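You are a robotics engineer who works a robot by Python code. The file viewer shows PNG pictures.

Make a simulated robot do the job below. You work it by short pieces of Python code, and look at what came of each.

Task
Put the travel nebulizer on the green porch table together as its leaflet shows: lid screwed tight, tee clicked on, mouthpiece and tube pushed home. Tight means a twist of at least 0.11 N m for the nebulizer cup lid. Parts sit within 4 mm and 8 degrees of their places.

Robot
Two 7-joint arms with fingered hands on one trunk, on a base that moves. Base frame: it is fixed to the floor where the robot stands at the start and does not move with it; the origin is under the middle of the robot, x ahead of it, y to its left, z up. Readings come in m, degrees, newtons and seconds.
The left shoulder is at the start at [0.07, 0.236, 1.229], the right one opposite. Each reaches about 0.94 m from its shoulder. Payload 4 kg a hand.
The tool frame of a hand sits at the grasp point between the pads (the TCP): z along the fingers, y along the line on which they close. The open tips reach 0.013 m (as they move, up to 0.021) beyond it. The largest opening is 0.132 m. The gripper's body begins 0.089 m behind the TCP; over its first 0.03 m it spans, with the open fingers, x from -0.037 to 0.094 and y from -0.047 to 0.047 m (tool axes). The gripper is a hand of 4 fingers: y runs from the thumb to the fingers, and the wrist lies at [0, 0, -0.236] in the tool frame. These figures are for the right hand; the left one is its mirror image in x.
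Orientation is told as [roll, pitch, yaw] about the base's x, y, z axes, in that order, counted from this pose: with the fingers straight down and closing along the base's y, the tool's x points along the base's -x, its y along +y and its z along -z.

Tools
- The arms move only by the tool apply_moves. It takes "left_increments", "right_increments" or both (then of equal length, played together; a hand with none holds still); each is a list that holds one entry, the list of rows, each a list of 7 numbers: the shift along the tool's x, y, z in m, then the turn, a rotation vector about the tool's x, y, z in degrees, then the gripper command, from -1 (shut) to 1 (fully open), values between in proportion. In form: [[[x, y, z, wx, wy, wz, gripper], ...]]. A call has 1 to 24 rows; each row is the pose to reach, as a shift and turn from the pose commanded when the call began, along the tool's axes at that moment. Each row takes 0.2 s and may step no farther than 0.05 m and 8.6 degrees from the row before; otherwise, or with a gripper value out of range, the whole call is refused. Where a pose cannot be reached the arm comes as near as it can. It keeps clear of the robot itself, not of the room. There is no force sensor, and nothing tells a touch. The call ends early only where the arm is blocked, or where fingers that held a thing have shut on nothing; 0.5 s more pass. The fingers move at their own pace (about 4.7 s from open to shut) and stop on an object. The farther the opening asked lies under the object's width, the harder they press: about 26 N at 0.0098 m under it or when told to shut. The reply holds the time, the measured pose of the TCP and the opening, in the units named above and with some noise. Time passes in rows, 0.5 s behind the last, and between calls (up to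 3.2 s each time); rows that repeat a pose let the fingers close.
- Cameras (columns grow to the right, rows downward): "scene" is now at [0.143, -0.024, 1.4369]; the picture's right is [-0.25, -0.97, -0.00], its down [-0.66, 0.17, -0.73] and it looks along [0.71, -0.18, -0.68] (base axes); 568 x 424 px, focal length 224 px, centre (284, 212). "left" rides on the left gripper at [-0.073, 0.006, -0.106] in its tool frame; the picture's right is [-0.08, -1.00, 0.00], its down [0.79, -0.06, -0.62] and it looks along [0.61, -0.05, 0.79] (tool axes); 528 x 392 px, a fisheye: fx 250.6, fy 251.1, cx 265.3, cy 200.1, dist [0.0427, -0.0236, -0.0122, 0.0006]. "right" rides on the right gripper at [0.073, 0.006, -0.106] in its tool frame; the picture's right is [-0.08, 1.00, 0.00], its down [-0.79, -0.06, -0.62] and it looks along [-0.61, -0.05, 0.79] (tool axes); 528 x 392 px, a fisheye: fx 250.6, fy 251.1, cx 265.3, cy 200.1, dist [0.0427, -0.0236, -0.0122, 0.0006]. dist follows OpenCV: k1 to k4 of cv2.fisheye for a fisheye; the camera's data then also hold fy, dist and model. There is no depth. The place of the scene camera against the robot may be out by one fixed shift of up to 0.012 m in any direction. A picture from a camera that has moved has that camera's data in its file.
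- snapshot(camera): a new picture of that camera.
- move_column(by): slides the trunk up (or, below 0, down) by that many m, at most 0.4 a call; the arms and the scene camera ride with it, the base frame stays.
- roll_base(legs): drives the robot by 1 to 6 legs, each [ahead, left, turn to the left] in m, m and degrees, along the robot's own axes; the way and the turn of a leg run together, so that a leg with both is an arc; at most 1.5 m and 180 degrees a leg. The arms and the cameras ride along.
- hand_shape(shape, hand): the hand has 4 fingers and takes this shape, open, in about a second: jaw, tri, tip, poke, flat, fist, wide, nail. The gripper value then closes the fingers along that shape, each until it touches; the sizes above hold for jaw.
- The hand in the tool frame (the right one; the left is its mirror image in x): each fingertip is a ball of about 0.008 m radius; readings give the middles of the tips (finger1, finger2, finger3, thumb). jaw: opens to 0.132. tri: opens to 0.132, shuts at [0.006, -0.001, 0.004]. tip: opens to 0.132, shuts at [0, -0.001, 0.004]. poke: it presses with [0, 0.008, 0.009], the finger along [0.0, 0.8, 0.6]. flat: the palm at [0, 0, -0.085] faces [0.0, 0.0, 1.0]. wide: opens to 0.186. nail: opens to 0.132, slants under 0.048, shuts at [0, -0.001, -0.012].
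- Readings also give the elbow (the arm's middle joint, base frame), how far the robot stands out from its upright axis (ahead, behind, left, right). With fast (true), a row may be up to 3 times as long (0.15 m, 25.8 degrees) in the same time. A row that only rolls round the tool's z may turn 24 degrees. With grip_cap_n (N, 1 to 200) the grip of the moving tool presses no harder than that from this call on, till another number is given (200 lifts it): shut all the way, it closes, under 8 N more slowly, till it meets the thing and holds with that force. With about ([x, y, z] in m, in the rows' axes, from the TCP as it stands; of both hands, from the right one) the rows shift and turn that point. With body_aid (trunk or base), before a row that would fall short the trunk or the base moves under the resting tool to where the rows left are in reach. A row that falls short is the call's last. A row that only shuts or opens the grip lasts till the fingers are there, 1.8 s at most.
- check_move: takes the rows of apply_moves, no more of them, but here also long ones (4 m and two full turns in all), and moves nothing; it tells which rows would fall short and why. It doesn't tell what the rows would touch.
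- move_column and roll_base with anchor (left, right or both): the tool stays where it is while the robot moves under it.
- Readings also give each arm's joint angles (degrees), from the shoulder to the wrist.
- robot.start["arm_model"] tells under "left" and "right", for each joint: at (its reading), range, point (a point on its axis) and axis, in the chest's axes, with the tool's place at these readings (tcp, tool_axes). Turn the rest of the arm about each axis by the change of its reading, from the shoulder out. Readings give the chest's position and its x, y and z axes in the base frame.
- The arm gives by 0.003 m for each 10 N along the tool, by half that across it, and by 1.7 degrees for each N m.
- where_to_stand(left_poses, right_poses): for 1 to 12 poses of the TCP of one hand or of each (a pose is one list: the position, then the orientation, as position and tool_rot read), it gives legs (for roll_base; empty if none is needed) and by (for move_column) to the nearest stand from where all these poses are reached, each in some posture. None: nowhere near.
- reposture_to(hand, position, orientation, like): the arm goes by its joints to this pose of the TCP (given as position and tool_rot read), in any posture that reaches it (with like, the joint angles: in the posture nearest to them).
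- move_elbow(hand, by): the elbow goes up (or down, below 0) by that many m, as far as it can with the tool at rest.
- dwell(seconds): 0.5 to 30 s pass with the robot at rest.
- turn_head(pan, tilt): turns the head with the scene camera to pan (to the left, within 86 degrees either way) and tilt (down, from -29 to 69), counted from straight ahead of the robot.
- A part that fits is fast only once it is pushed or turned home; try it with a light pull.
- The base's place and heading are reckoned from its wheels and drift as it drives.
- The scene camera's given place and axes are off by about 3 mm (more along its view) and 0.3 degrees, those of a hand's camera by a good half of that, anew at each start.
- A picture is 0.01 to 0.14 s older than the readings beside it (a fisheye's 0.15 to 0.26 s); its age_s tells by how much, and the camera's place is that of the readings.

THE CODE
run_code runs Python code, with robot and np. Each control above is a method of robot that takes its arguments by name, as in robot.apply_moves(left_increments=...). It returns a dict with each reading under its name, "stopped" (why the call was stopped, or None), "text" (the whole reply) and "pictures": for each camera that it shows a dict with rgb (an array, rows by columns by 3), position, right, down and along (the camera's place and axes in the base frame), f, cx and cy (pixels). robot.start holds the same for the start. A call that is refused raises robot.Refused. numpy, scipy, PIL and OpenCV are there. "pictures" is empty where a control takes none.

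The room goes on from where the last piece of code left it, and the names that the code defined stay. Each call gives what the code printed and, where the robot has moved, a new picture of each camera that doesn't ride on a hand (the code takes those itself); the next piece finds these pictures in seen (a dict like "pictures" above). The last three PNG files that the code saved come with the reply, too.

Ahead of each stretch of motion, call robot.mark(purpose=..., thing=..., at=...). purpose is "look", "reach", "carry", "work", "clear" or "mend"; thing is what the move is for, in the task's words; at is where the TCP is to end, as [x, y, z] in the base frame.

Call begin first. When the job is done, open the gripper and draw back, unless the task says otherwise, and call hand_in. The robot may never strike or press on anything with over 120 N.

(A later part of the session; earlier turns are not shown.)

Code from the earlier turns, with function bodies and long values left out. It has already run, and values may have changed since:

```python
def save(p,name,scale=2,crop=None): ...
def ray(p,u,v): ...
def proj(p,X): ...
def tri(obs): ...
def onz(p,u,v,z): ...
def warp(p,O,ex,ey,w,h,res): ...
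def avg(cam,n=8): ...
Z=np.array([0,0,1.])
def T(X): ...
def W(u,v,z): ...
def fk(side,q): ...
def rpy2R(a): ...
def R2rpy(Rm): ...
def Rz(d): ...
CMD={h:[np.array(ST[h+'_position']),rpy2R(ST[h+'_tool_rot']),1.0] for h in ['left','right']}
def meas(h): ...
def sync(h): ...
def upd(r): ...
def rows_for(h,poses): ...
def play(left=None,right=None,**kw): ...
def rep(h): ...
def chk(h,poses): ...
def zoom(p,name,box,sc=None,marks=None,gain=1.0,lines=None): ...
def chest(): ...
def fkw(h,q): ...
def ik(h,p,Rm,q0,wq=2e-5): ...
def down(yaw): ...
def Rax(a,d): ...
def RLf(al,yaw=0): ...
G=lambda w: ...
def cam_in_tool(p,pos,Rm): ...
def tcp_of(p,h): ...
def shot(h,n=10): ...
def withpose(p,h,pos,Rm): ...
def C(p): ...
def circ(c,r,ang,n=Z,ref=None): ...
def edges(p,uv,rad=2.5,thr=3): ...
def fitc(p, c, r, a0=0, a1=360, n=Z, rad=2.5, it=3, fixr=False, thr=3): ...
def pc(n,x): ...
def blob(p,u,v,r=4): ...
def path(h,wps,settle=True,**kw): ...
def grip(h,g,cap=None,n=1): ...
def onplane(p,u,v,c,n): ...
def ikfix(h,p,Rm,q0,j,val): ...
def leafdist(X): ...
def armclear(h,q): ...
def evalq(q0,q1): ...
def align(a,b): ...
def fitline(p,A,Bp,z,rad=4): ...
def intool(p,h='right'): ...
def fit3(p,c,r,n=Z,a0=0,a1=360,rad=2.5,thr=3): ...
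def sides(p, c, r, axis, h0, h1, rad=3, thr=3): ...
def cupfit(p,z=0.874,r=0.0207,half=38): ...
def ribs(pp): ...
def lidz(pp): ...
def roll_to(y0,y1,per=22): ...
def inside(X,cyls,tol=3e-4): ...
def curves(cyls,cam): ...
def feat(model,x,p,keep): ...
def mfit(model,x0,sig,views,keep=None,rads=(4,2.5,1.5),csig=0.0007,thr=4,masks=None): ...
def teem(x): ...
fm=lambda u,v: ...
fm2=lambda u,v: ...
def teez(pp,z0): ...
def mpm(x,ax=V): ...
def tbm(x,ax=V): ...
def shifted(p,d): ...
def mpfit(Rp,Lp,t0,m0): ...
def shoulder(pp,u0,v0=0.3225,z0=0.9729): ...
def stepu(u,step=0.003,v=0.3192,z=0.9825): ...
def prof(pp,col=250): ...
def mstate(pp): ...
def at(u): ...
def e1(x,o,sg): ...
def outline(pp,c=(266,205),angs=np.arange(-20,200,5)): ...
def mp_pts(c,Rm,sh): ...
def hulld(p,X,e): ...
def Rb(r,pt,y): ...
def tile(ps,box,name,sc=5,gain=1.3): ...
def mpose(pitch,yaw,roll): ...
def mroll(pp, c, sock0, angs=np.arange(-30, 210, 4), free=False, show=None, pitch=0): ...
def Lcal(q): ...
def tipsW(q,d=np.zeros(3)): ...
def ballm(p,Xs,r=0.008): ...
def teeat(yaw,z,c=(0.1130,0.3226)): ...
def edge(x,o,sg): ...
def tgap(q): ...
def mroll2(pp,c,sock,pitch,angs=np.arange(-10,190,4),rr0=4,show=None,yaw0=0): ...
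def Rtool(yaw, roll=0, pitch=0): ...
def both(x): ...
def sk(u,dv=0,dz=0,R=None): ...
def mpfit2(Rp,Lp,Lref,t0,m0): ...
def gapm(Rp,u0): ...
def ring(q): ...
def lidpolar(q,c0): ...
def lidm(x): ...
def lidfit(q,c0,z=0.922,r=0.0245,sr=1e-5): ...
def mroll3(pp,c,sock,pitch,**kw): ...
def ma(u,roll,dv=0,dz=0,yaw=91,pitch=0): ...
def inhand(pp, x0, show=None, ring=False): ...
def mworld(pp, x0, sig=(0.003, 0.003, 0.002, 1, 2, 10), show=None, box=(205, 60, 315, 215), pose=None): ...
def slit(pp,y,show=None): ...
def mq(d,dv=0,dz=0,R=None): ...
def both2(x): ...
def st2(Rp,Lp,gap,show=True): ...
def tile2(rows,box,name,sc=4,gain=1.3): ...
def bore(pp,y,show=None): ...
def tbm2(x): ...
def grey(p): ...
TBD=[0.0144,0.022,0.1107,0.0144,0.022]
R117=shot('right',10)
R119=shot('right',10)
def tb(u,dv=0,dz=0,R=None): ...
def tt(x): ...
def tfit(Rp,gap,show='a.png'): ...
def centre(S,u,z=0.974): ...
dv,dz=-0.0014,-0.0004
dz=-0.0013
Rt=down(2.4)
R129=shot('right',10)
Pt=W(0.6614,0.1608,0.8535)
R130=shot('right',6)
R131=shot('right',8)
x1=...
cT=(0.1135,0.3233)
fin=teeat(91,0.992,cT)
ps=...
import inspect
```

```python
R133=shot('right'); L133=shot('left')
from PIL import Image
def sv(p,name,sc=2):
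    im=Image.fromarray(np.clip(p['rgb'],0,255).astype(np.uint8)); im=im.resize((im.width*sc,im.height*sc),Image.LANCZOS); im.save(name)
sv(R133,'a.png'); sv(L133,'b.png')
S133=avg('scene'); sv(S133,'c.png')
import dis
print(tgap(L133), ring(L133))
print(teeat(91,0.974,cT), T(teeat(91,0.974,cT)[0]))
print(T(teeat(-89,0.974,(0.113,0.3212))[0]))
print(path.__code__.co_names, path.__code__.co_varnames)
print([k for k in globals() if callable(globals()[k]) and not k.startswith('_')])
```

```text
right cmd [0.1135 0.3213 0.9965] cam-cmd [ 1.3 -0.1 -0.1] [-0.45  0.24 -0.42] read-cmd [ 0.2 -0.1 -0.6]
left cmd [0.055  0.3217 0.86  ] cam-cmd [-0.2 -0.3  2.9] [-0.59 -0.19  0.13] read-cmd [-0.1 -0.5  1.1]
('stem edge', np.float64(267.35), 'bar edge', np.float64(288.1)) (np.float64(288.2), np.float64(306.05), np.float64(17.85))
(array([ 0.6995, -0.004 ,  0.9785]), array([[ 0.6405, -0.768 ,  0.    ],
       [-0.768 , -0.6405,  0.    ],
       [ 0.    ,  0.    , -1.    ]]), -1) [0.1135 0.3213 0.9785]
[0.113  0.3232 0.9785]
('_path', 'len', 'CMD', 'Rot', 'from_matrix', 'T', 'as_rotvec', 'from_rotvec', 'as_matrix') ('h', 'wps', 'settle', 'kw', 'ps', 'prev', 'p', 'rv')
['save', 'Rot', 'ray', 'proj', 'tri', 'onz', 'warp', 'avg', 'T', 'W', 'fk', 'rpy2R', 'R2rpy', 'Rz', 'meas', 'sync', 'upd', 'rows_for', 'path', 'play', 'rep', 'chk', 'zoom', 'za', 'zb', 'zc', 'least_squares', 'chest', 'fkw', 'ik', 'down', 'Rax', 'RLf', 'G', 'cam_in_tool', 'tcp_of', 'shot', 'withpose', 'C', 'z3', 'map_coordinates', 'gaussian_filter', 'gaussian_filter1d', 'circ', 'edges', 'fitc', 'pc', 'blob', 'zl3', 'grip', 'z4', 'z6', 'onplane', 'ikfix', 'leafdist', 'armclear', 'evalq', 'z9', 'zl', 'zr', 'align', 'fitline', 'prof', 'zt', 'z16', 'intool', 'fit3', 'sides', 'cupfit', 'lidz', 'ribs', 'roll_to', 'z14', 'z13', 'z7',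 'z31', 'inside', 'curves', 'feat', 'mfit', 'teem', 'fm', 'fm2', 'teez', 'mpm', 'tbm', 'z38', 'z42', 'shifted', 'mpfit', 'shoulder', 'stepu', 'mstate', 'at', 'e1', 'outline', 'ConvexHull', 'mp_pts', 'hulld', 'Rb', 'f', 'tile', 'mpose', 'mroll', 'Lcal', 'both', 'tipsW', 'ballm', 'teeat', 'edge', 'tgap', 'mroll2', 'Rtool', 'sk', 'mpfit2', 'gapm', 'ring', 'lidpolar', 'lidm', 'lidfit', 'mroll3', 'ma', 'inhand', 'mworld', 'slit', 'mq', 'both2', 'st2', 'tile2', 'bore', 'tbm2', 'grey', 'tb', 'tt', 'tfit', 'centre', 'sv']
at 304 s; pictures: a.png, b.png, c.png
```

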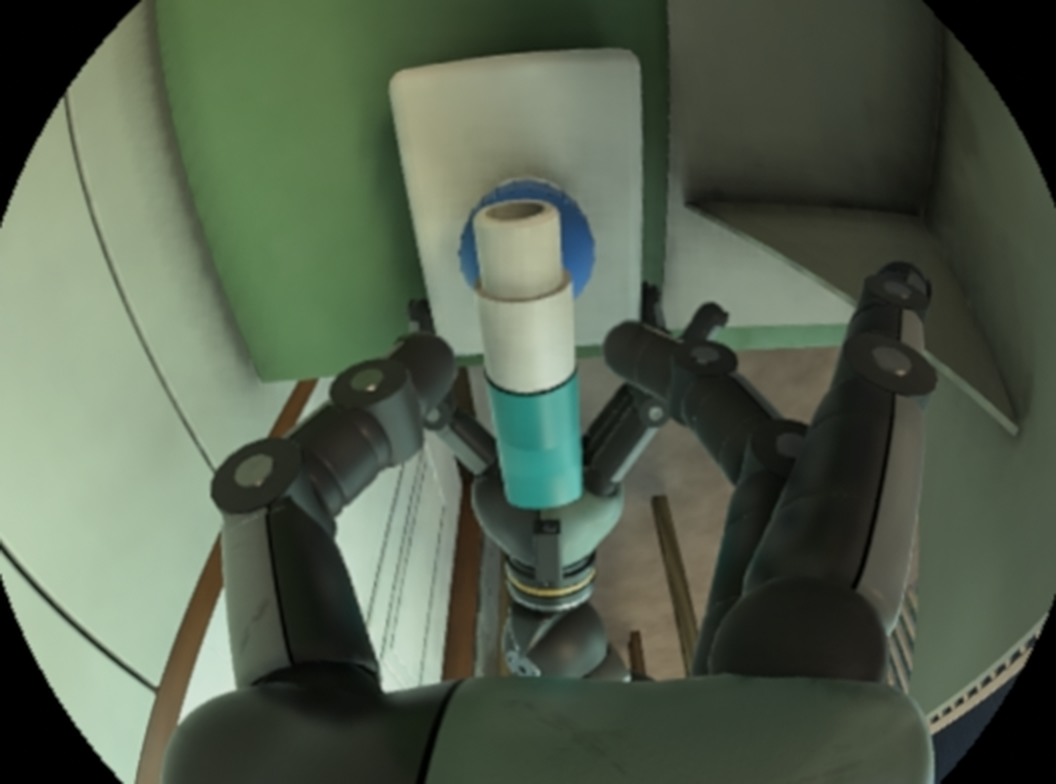

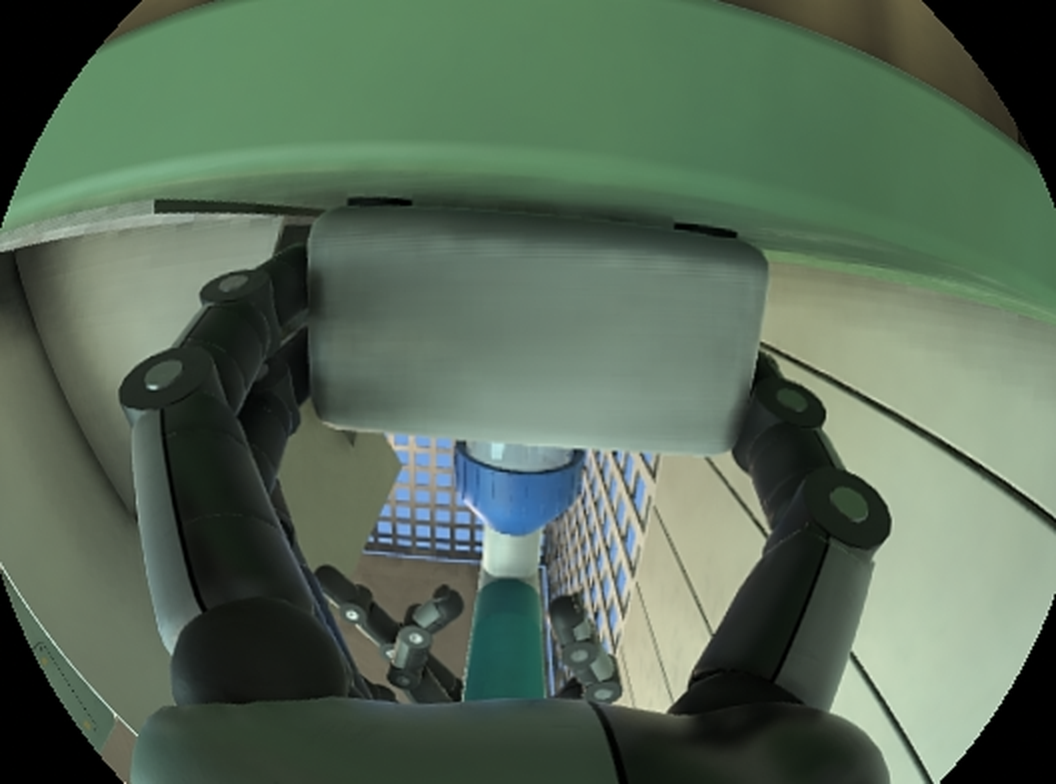

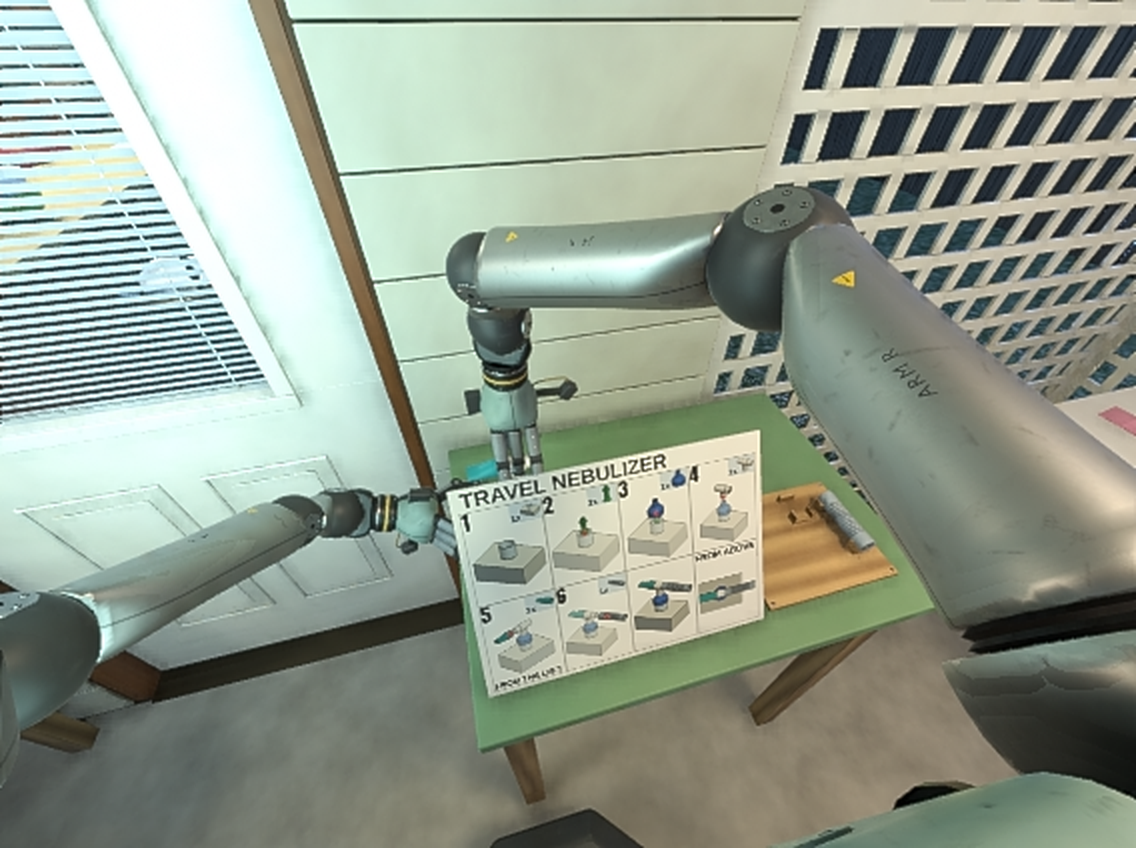

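```python
p,Rr,_=teeat(91,0.974,cT)
robot.mark(purpose='mend',thing='tee',at=[float(x) for x in p])
r=play(right=path('right',[(p,Rr)],step=0.008))
R134=shot('right'); L134=shot('left')
sv(R134,'a.png'); sv(L134,'b.png')
res=mfit(both,[0.113,0.3233,0.974,0,0,1,0.0,0,0,0],[.004,.002,.003,1,2,4,.002,1,1.5,.0003],[C(R134)],None,csig=1e-5,rads=(6,3,2,1.2),thr=3)
print(res[0] if isinstance(res,tuple) else res)
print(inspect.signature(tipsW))
try: print(tipsW(R134))
except Exception as e: print(e)
```

```text
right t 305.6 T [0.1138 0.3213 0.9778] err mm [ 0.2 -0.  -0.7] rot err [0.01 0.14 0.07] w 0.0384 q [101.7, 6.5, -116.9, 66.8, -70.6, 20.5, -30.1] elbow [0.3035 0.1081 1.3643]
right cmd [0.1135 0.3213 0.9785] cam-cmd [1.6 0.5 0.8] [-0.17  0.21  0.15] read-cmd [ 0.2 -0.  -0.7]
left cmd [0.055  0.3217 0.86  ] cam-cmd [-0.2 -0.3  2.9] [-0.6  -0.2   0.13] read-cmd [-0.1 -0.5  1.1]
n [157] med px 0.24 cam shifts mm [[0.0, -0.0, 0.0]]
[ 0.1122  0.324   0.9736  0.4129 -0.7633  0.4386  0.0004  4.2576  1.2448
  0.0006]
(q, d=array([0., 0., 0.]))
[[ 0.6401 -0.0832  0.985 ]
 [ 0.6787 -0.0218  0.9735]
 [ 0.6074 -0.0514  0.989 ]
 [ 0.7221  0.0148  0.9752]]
at 306 s; pictures: scene, a.png, b.png
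```

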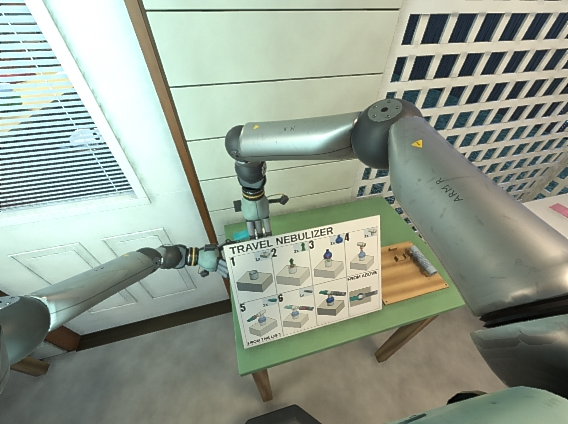

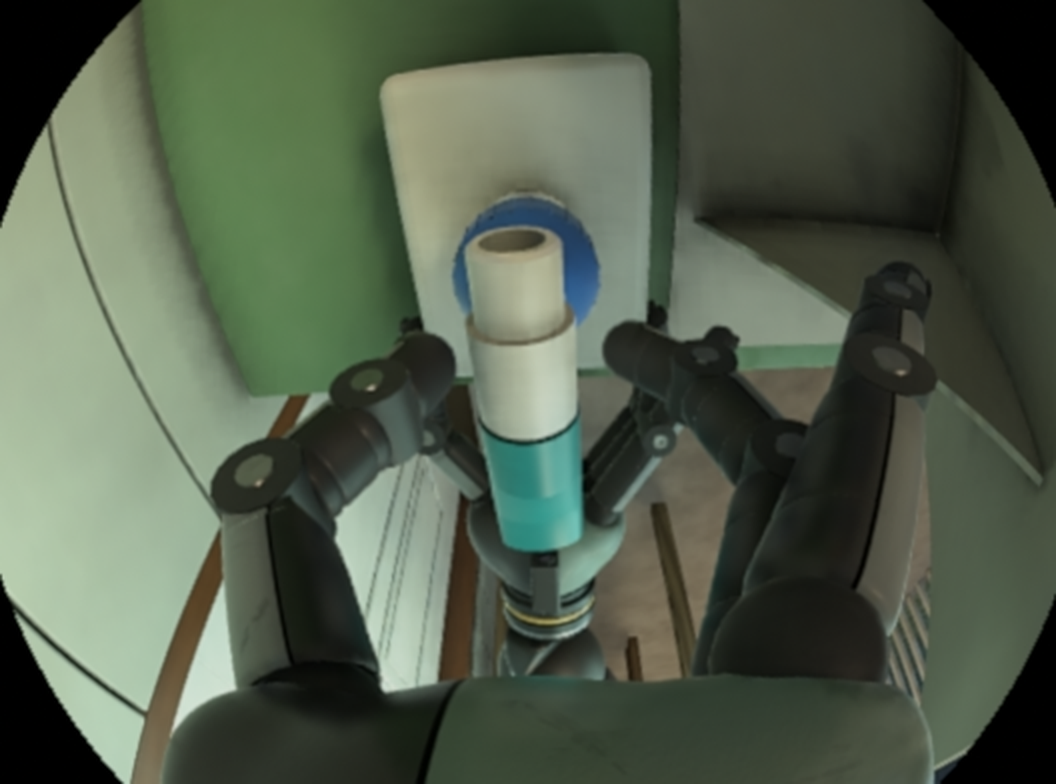

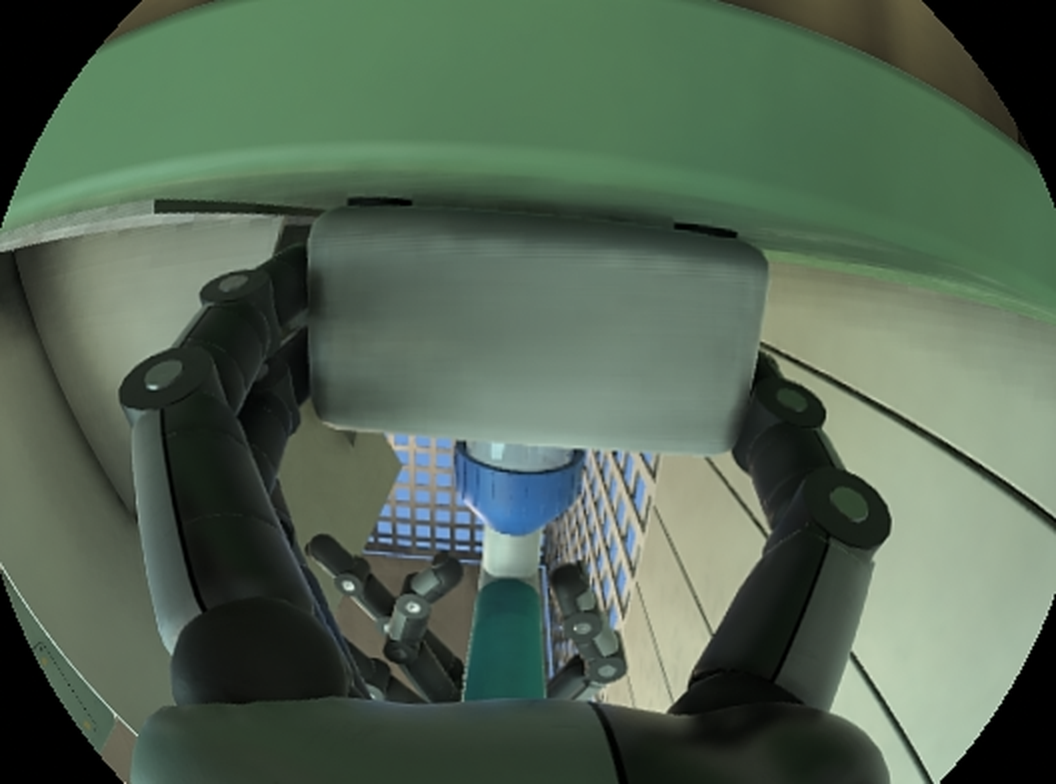

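```python
print([np.round(T(x),4) for x in tipsW(R134)])
r=grip('right',-1,cap=20)
R135=shot('right'); L135=shot('left')
sv(R135,'a.png'); sv(L135,'b.png')
res=mfit(both,[0.113,0.3233,0.974,0,0,1,0.0,0,0,0],[.004,.002,.003,1,2,4,.002,1,1.5,.0003],[C(R135)],None,csig=1e-5,rads=(6,3,2,1.2),thr=3)
print(res[0] if isinstance(res,tuple) else res)
print([np.round(T(x),4) for x in tipsW(R135)])
print(tgap(L135),ring(L135))
print(lidfit(R135,(0.114,0.3225)))
```

```text
[array([0.138 , 0.2253, 0.985 ]), array([0.1144, 0.2939, 0.9735]), array([0.0927, 0.2198, 0.989 ]), array([0.1131, 0.3507, 0.9752])]
right t 307.9 T [0.1128 0.3223 0.9773] err mm [-0.7  1.  -1.2] rot err [-0.05  0.22  0.07] w 0.0216 q [101.7, 6.5, -116.9, 66.8, -70.6, 20.5, -30.0] elbow [0.3035 0.1081 1.3643]
[[0.0232, 0.0841, 0.0019], [0.0, 0.0174, 0.0052], [-0.0233, 0.0809, 0.0026], [0.0002, -0.0197, 0.0026]]
right cmd [0.1135 0.3213 0.9785] cam-cmd [ 0.8  0.3 -2.1] [-0.3   0.03  0.11] read-cmd [-0.7  1.  -1.2]
left cmd [0.055  0.3217 0.86  ] cam-cmd [-0.2 -0.3  2.9] [-0.59 -0.19  0.14] read-cmd [-0.1 -0.5  1.1]
n [177] med px 0.27 cam shifts mm [[0.0, 0.0, -0.0]]
[ 0.1129  0.323   0.9746  0.1817 -0.7796  0.7104  0.0003  4.2211  0.4695
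  0.0004]
[array([0.1382, 0.2376, 0.9766]), array([0.1138, 0.3039, 0.9733]), array([0.0917, 0.24  , 0.9759]), array([0.1134, 0.341 , 0.9759])]
('stem edge', np.float64(267.55), 'bar edge', np.float64(288.15)) (np.float64(288.25), np.float64(306.1), np.float64(17.85))
n [13] med px 0.27 cam shifts mm [[-0.0, -0.0, -0.0]]
[0.1146 0.3235 0.922  0.0245 0.016 ]
[({'position': array([ 0.7421, -0.0629,  1.0846]), 'right': array([-0.8152, -0.5791,  0.0005]), 'down': array([-0.4558,  0.6421,  0.6164]), 'along': array([-0.3573,  0.5023, -0.7874]), 'f': 250.6, 'cx': 265.3, 'cy': 200.1, 'fy': 251.1, 'dist': array([ 0.0427, -0.0236, -0.0122,  0.0006]), 'model': 'fisheye', 'age_s': 0.229, 'rgb': array([[[128. , 128. , 128. ],
        [128. , 128. , 128. ],
        [128. , 128. , 128. ],
        ...,
        [126.8, 126.8, 126.8],
        [128. , 128. , 128. ],
        [128. , 128. , 128. ]],

       [[128. , 128. , 128. ],
        [128. , 128. , 128. ],
        [128. , 128. , 128. ],
        ...,
        [128. , 128. , 128. ],
        [128. , 128. , 128. ],
        [128. , 128. , 128. ]],

       [[128. , 128. , 128. ],
        [128. , 128. , 128. ],
        [128. , 128. , 128. ],
        ...,
        [128. , 128. , 128. ],
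        [128. , 128. , 128. ],
        [128. , 128. , 128. ]],

       ...,

       [[128. , 128. , 128. ],
        [128. , 128. , 128. ],
        [128. , 128. , 128. ],
        ...,
        [128. , 128. , 128. ],
        [128. , 128. , 128. ],
        [128. , 128. , 128. ]],

       [[128. , 128. , 128. ],
        [128. , 128. , 128. ],
        [128. , 128. , 128. ],
        ...,
        [128. , 128. , 128. ],
        [128. , 128. , 128. ],
        [128. , 128. , 128. ]],

       [[128. , 128. , 128. ],
        [128. , 128. , 128. ],
        [128. , 128. , 128. ],
        ...,
        [128. , 128. , 128. ],
        [128. , 128. , 128. ],
        [128. , 128. , 128. ]]], shape=(392, 528, 3)), 'rep': (array([ 0.7002, -0.0044,  0.9764]), array([[ 0.6419, -0.7667, -0.0043],
       [-0.7668, -0.6419, -0.0029],
       [-0.0006,  0.0052, -1.    ]])), 'cmd': (array([ 0.6995, -0.004 ,  0.9785]), array([[ 0.6405, -0.768 ,  0.    ],
       [-0.768 , -0.6405, -0.    ],
       [ 0.    ,  0.    , -1.    ]])), 'read': (array([ 0.6998, -0.0028,  0.9773]), array([[ 0.6414, -0.7672, -0.0038],
       [-0.7672, -0.6415, -0.0009],
       [-0.0017,  0.0035, -1.    ]])), 'h': 'right', 'tips': array([[ 0.0232,  0.0841,  0.0019],
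       [ 0.    ,  0.0174,  0.0052],
       [-0.0233,  0.0809,  0.0026],
       [ 0.0002, -0.0197,  0.0026]])}, array([[ 0.7156, -0.0237,  0.906 ],
       [ 0.7189, -0.0211,  0.906 ],
       [ 0.7217, -0.0178,  0.906 ],
       [ 0.7239, -0.0142,  0.906 ],
       [ 0.7254, -0.0102,  0.906 ],
       [ 0.7262, -0.006 ,  0.906 ],
       [ 0.6952, -0.027 ,  0.906 ],
       [ 0.6993, -0.0278,  0.906 ],
       [ 0.7036, -0.0279,  0.906 ],
       [ 0.7078, -0.0272,  0.906 ],
       [ 0.7119, -0.0258,  0.906 ],
       [ 0.7242,  0.0065,  0.922 ],
       [ 0.7221,  0.0103,  0.922 ]]))]
at 308 s; pictures: scene, a.png, b.png
```

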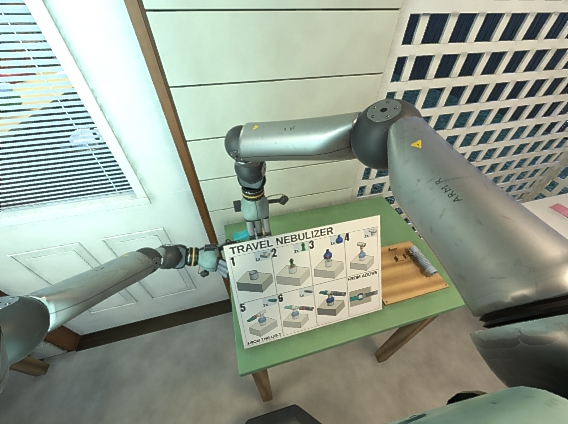

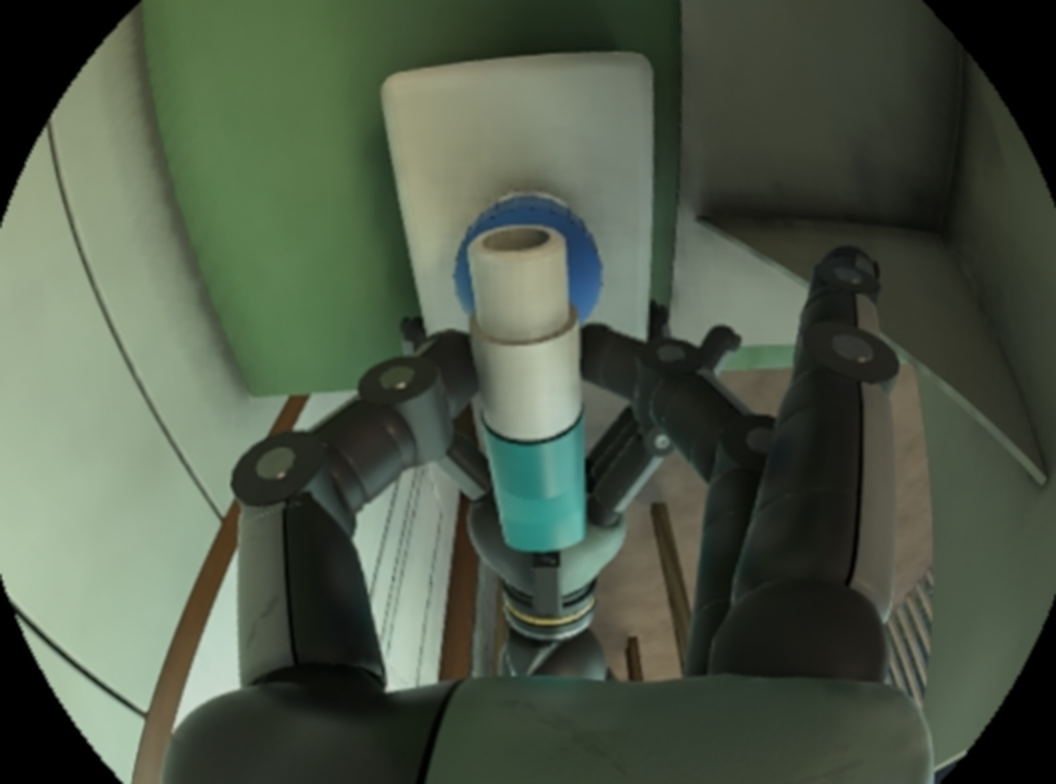

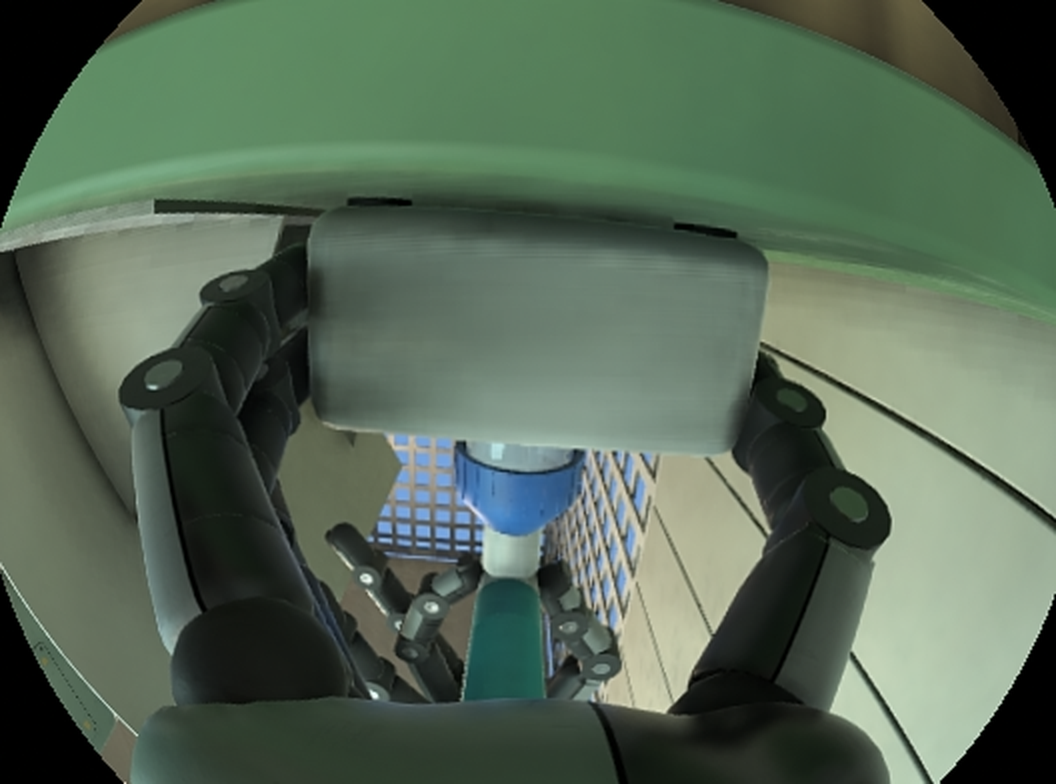

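```python
p,Rr,_=teeat(91,0.999,cT)
robot.mark(purpose='mend',thing='tee',at=[float(x) for x in p])
r=play(right=path('right',[(teeat(91,0.982,cT)[0],Rr)],step=0.002,settle=False)+[(teeat(91,z,cT)[0],Rr,-1) for z in (0.985,0.989,0.993,0.9965,0.999)])
R136=shot('right'); L136=shot('left')
sv(R136,'a.png'); sv(L136,'b.png')
res=mfit(both,[0.113,0.3233,0.999,0,0,1,0.0,0,0,0],[.004,.002,.003,2,3,4,.002,1,1.5,.0003],[C(R136)],None,csig=1e-5,rads=(6,3,2,1.2),thr=3)
print(res[0] if isinstance(res,tuple) else res)
print([np.round(T(x),4) for x in tipsW(R136)])
_=lidfit(R136,(0.114,0.3225))
```

```text
right t 311.2 T [0.1121 0.3213 1.0029] err mm [-1.4 -0.  -0.6] rot err [-0.05  0.22  0.07] w 0.0211 q [104.0, 6.9, -115.8, 67.5, -72.6, 21.9, -30.2] elbow [0.3045 0.1069 1.3788]
right cmd [0.1135 0.3213 1.0035] cam-cmd [ 0.6 -0.4 -1.1] [-0.14  0.14  0.1 ] read-cmd [-1.4 -0.  -0.6]
left cmd [0.055  0.3217 0.86  ] cam-cmd [-0.1 -0.1  2.9] [-0.6  -0.19  0.09] read-cmd [-0.  -0.5  1.1]
n [164] med px 0.22 cam shifts mm [[0.0, 0.0, -0.0]]
[ 0.1123  0.323   0.9994  0.5372 -0.0614  0.6586 -0.0004  3.086   0.6927
  0.0007]
[array([0.1382, 0.2376, 1.0016]), array([0.1138, 0.3039, 0.9983]), array([0.0921, 0.2424, 1.0005]), array([0.1134, 0.341 , 1.0009])]
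n [35] med px 0.48 cam shifts mm [[-0.0, -0.0, -0.0]]
[0.1155 0.3229 0.922  0.0245 0.016 ]
at 311 s; pictures: scene, a.png, b.png
```

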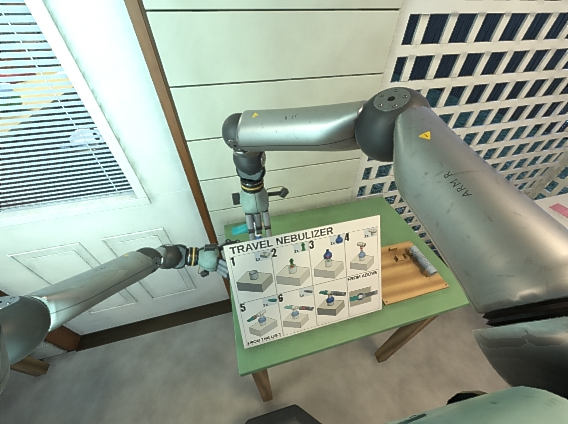

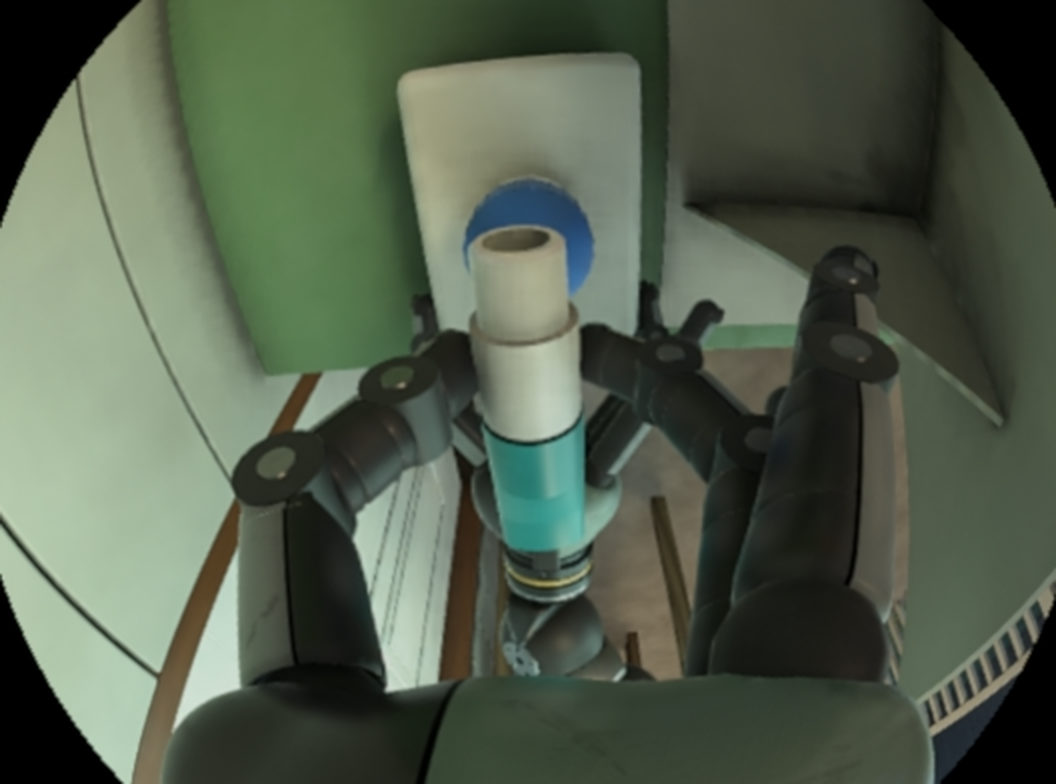

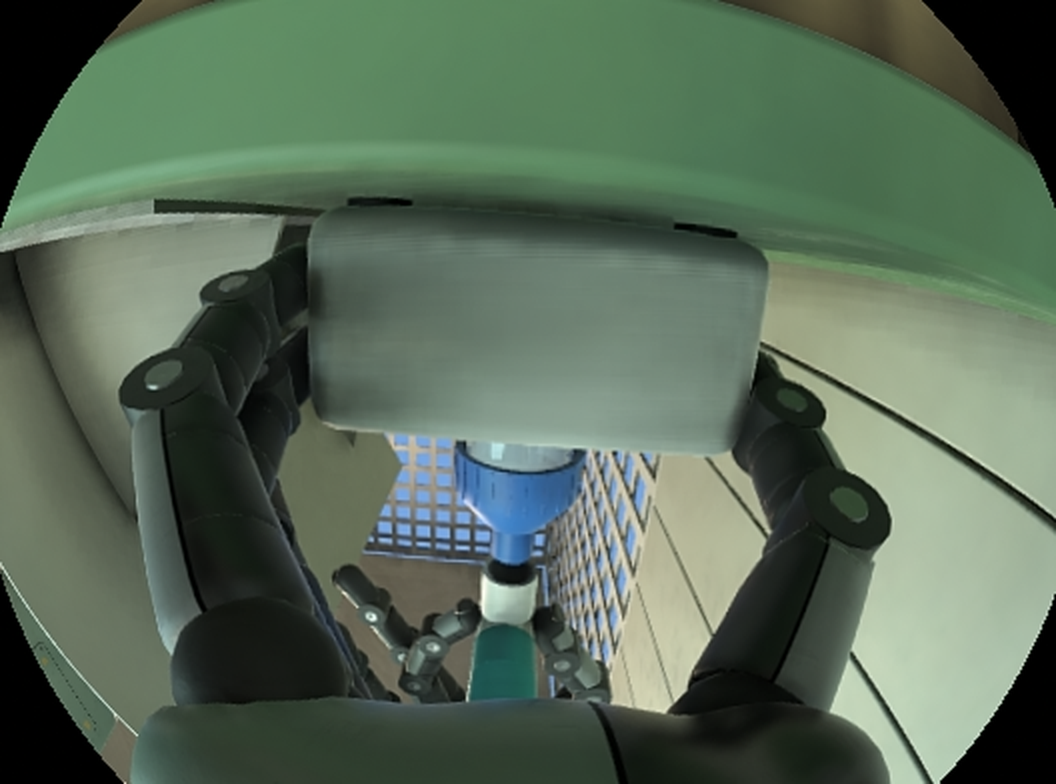

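```python
p0=CMD['right'][0].copy()
pe=W(0.1125,0.3230,1.0015)
robot.mark(purpose='mend',thing='tee',at=[float(x) for x in pe])
yaws=[85,73,57,39,21,3,-15,-33,-51,-67,-79,-85]
rows=[(p0,down(y),-1) for y in yaws]+[(pe,down(-88.7),-1)]
r=play(right=rows)
R137=shot('right'); L137=shot('left')
sv(R137,'a.png'); sv(L137,'b.png')
res=mfit(both,[0.113,0.3212,0.997,0,0,-179,0.0,0,0,0],[.004,.002,.003,2,3,4,.002,1,1.5,.0003],[C(R137)],None,csig=1e-5,rads=(6,3,2,1.2),thr=3)
print(res[0] if isinstance(res,tuple) else res)
_=lidfit(R137,(0.112,0.3215))
tile([L136,L137],(225,240,290,330),'c.png',6)
```

```text
right t 314.3 T [0.1124 0.3242 1.0005] err mm [-0.1  1.2 -1. ] rot err [-0.02  0.64 -0.23] w 0.021 q [103.3, 6.5, -115.4, 66.1, -73.2, 21.9, 148.7] elbow [0.3002 0.1089 1.3739]
right cmd [0.1125 0.323  1.0015] cam-cmd [0.4 0.9 0.1] [-0.54  0.14 -0.12] read-cmd [-0.1  1.2 -1. ]
left cmd [0.055  0.3217 0.86  ] cam-cmd [-0.2 -0.2  2.9] [-0.59 -0.2   0.11] read-cmd [-0.1 -0.5  1.1]
n [177] med px 0.25 cam shifts mm [[-0.0, -0.0, -0.0]]
[   0.114     0.3213    0.9971   -0.4214    3.7526 -179.0921    0.
   -0.4402   -1.3596   -0.0004]
n [22] med px 0.32 cam shifts mm [[-0.0, -0.0, -0.0]]
[0.1121 0.3219 0.922  0.0245 0.016 ]
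at 314 s; pictures: scene, a.png, b.png, c.png
```

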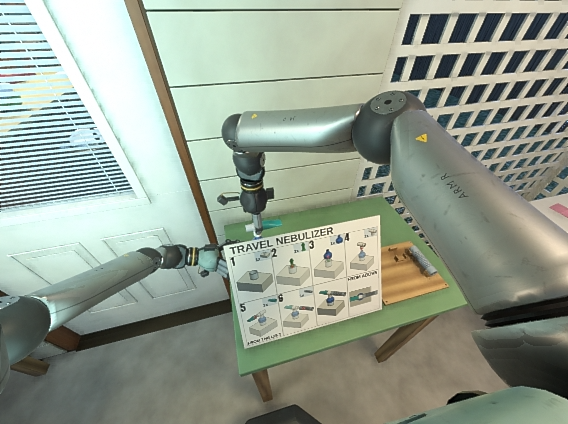

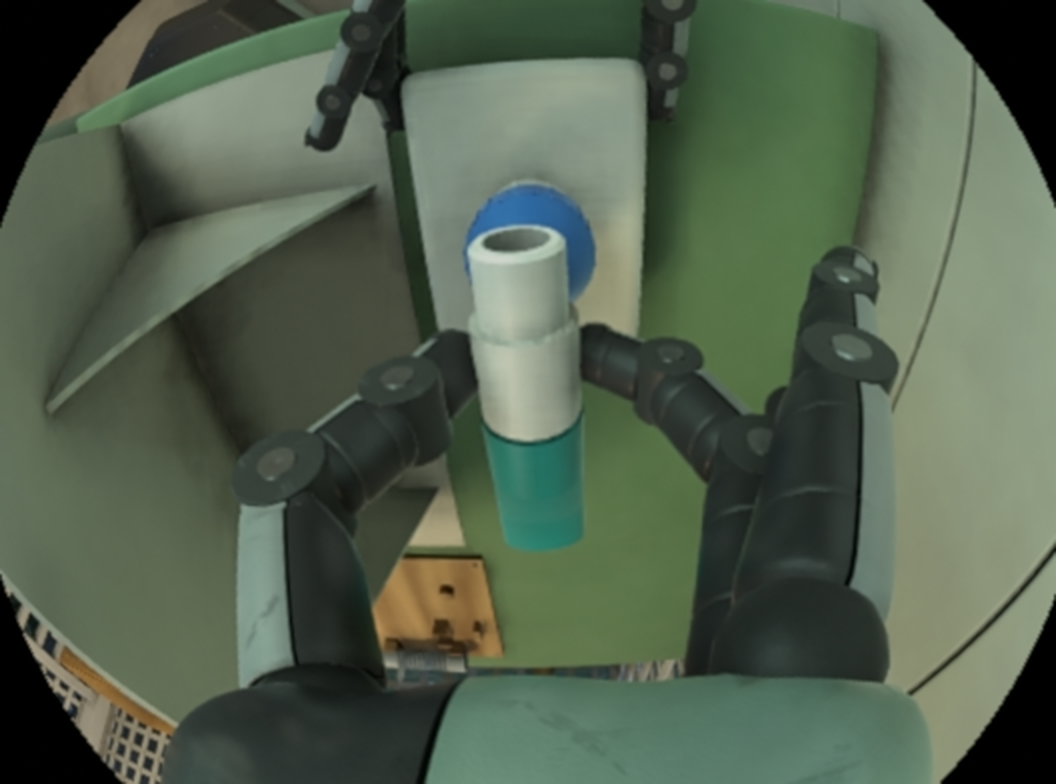

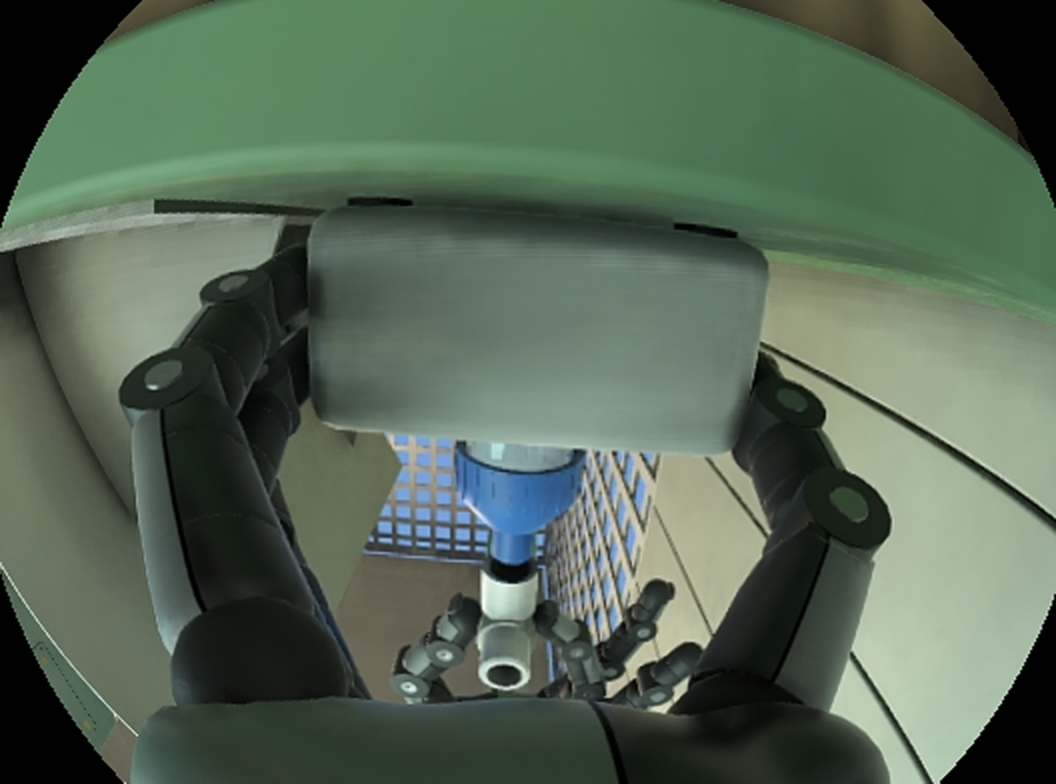

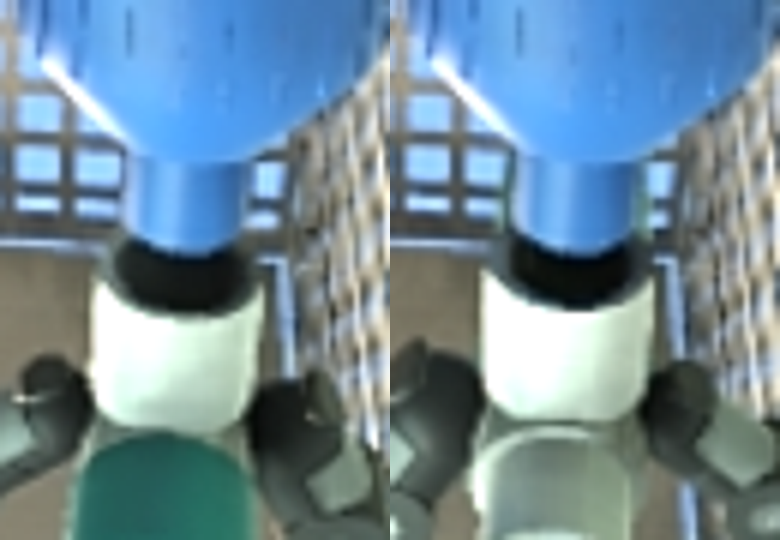

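```python
def tz(z): return (W(0.1125,0.3230,z),down(-88.7),-1)
robot.mark(purpose='work',thing='tee',at=[float(x) for x in tz(0.9715)[0]])
r=play(right=[tz(z) for z in (0.9985,0.9955,0.9925,0.989,0.9855,0.982,0.9795,0.977,0.975,0.973,0.9715)])
R138=shot('right'); L138=shot('left')
sv(R138,'a.png'); sv(L138,'b.png')
res=mfit(both,[0.113,0.3212,0.968,0,0,-179,0.0,0,0,0],[.004,.002,.003,2,3,4,.002,1,1.5,.0003],[C(R138)],None,csig=1e-5,rads=(6,3,2,1.2),thr=3)
print(res[0] if isinstance(res,tuple) else res)
print(tgap(L138))
tile([L135,L138],(225,240,290,330),'c.png',6)
```

```text
right t 316.9 T [0.1141 0.3238 0.9776] err mm [1.6 0.8 6.1] rot err [ 0.1   0.35 -0.13] w 0.0214 q [100.6, 6.3, -115.7, 65.1, -71.6, 19.9, 148.5] elbow [0.3022 0.1101 1.3595]
right cmd [0.1125 0.323  0.9715] cam-cmd [0.7 1.9 4.1] [-0.3   0.31 -0.16] read-cmd [1.6 0.8 6.1]
left cmd [0.055  0.3217 0.86  ] cam-cmd [-0.1 -0.3  2.9] [-0.6  -0.17  0.11] read-cmd [-0.1 -0.5  1.2]
n [173] med px 0.25 cam shifts mm [[-0.0, 0.0, -0.0]]
[   0.1139    0.3209    0.9684    0.1261    0.6325 -179.0477    0.002
   -4.3      -1.1914   -0.0013]
('stem edge', np.float64(267.35), 'bar edge', np.float64(287.6))
at 317 s; pictures: scene, a.png, b.png, c.png
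```

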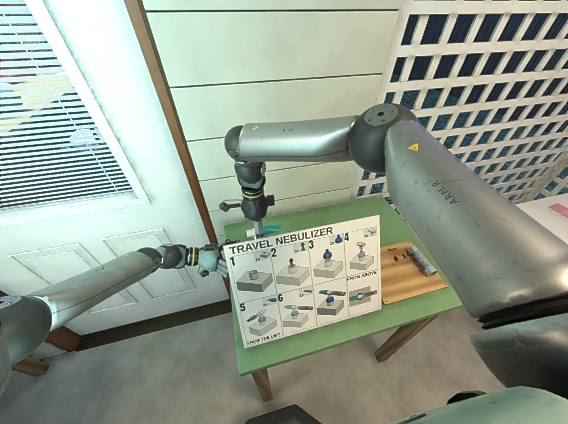

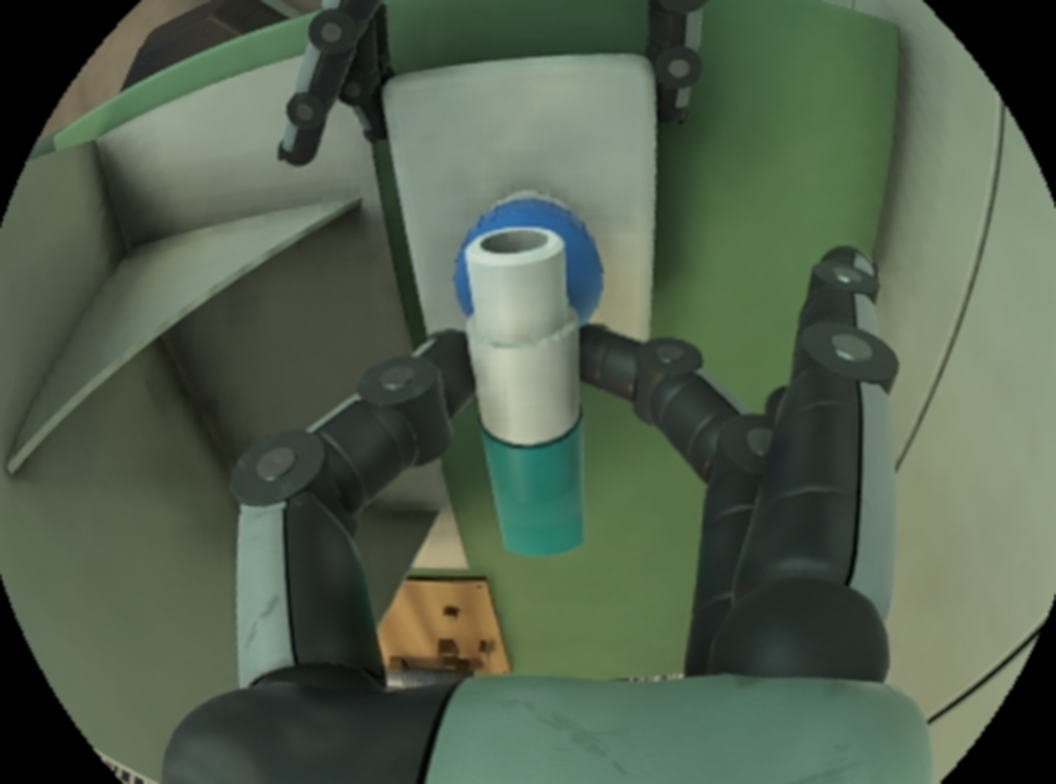

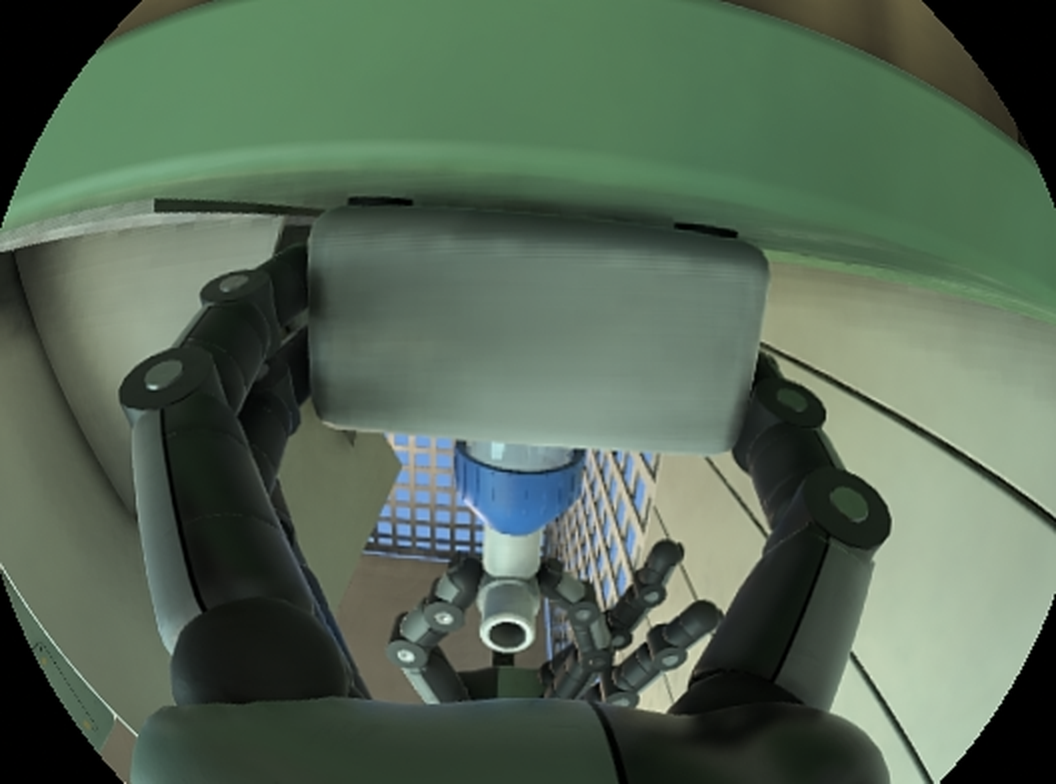

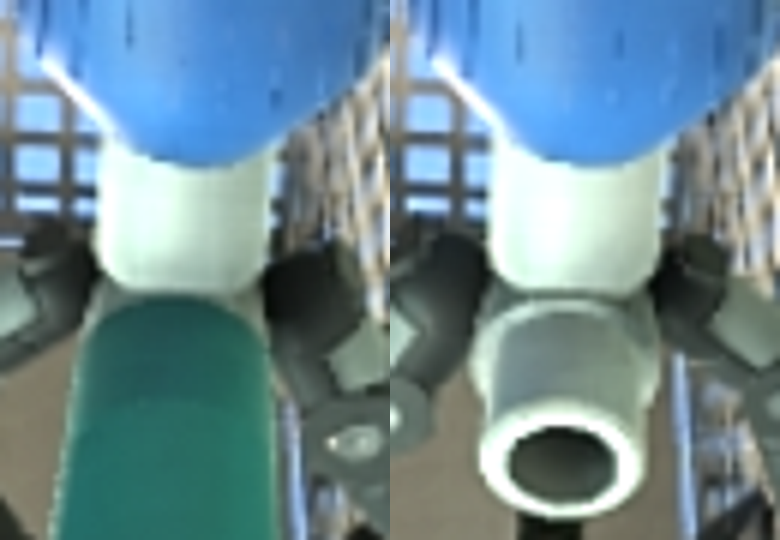

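```python
robot.mark(purpose='work',thing='tee',at=[float(x) for x in tz(0.9798)[0]])
r=play(right=[tz(z) for z in (0.974,0.9765,0.9785,0.9798)])
R139=shot('right'); L139=shot('left')
res=mfit(both,[0.113,0.3212,0.975,0,0,-179,0.0,0,0,0],[.004,.002,.003,2,3,4,.002,1,1.5,.0003],[C(R139)],None,csig=1e-5,rads=(6,3,2,1.2),thr=3)
print(res[0] if isinstance(res,tuple) else res)
print(tgap(L139))
tile([L138,L139],(225,240,290,330),'c.png',6)
tile([R137,R138,R139],(215,85,315,285),'a.png',4,gain=1.1)
```

```text
right t 317.9 T [0.1138 0.3233 0.9769] err mm [ 1.3  0.3 -2.9] rot err [-0.26  0.31 -0.13] w 0.0213 q [100.8, 6.4, -115.5, 65.5, -72.0, 19.8, 148.6] elbow [0.3016 0.1106 1.3618]
right cmd [0.1125 0.323  0.9798] cam-cmd [ 1.4  3.  -2.9] [-0.45  0.04 -0.06] read-cmd [ 1.3  0.3 -2.9]
left cmd [0.055  0.3217 0.86  ] cam-cmd [-0.2 -0.2  2.9] [-0.59 -0.16  0.12] read-cmd [-0.  -0.5  1.1]
n [176] med px 0.24 cam shifts mm [[-0.0, 0.0, -0.0]]
[   0.114     0.3211    0.9756    0.397     1.2018 -179.1485    0.0013
   -4.0211   -0.9179   -0.0008]
('stem edge', np.float64(267.55), 'bar edge', np.float64(287.6))
at 318 s; pictures: scene, c.png, a.png
```

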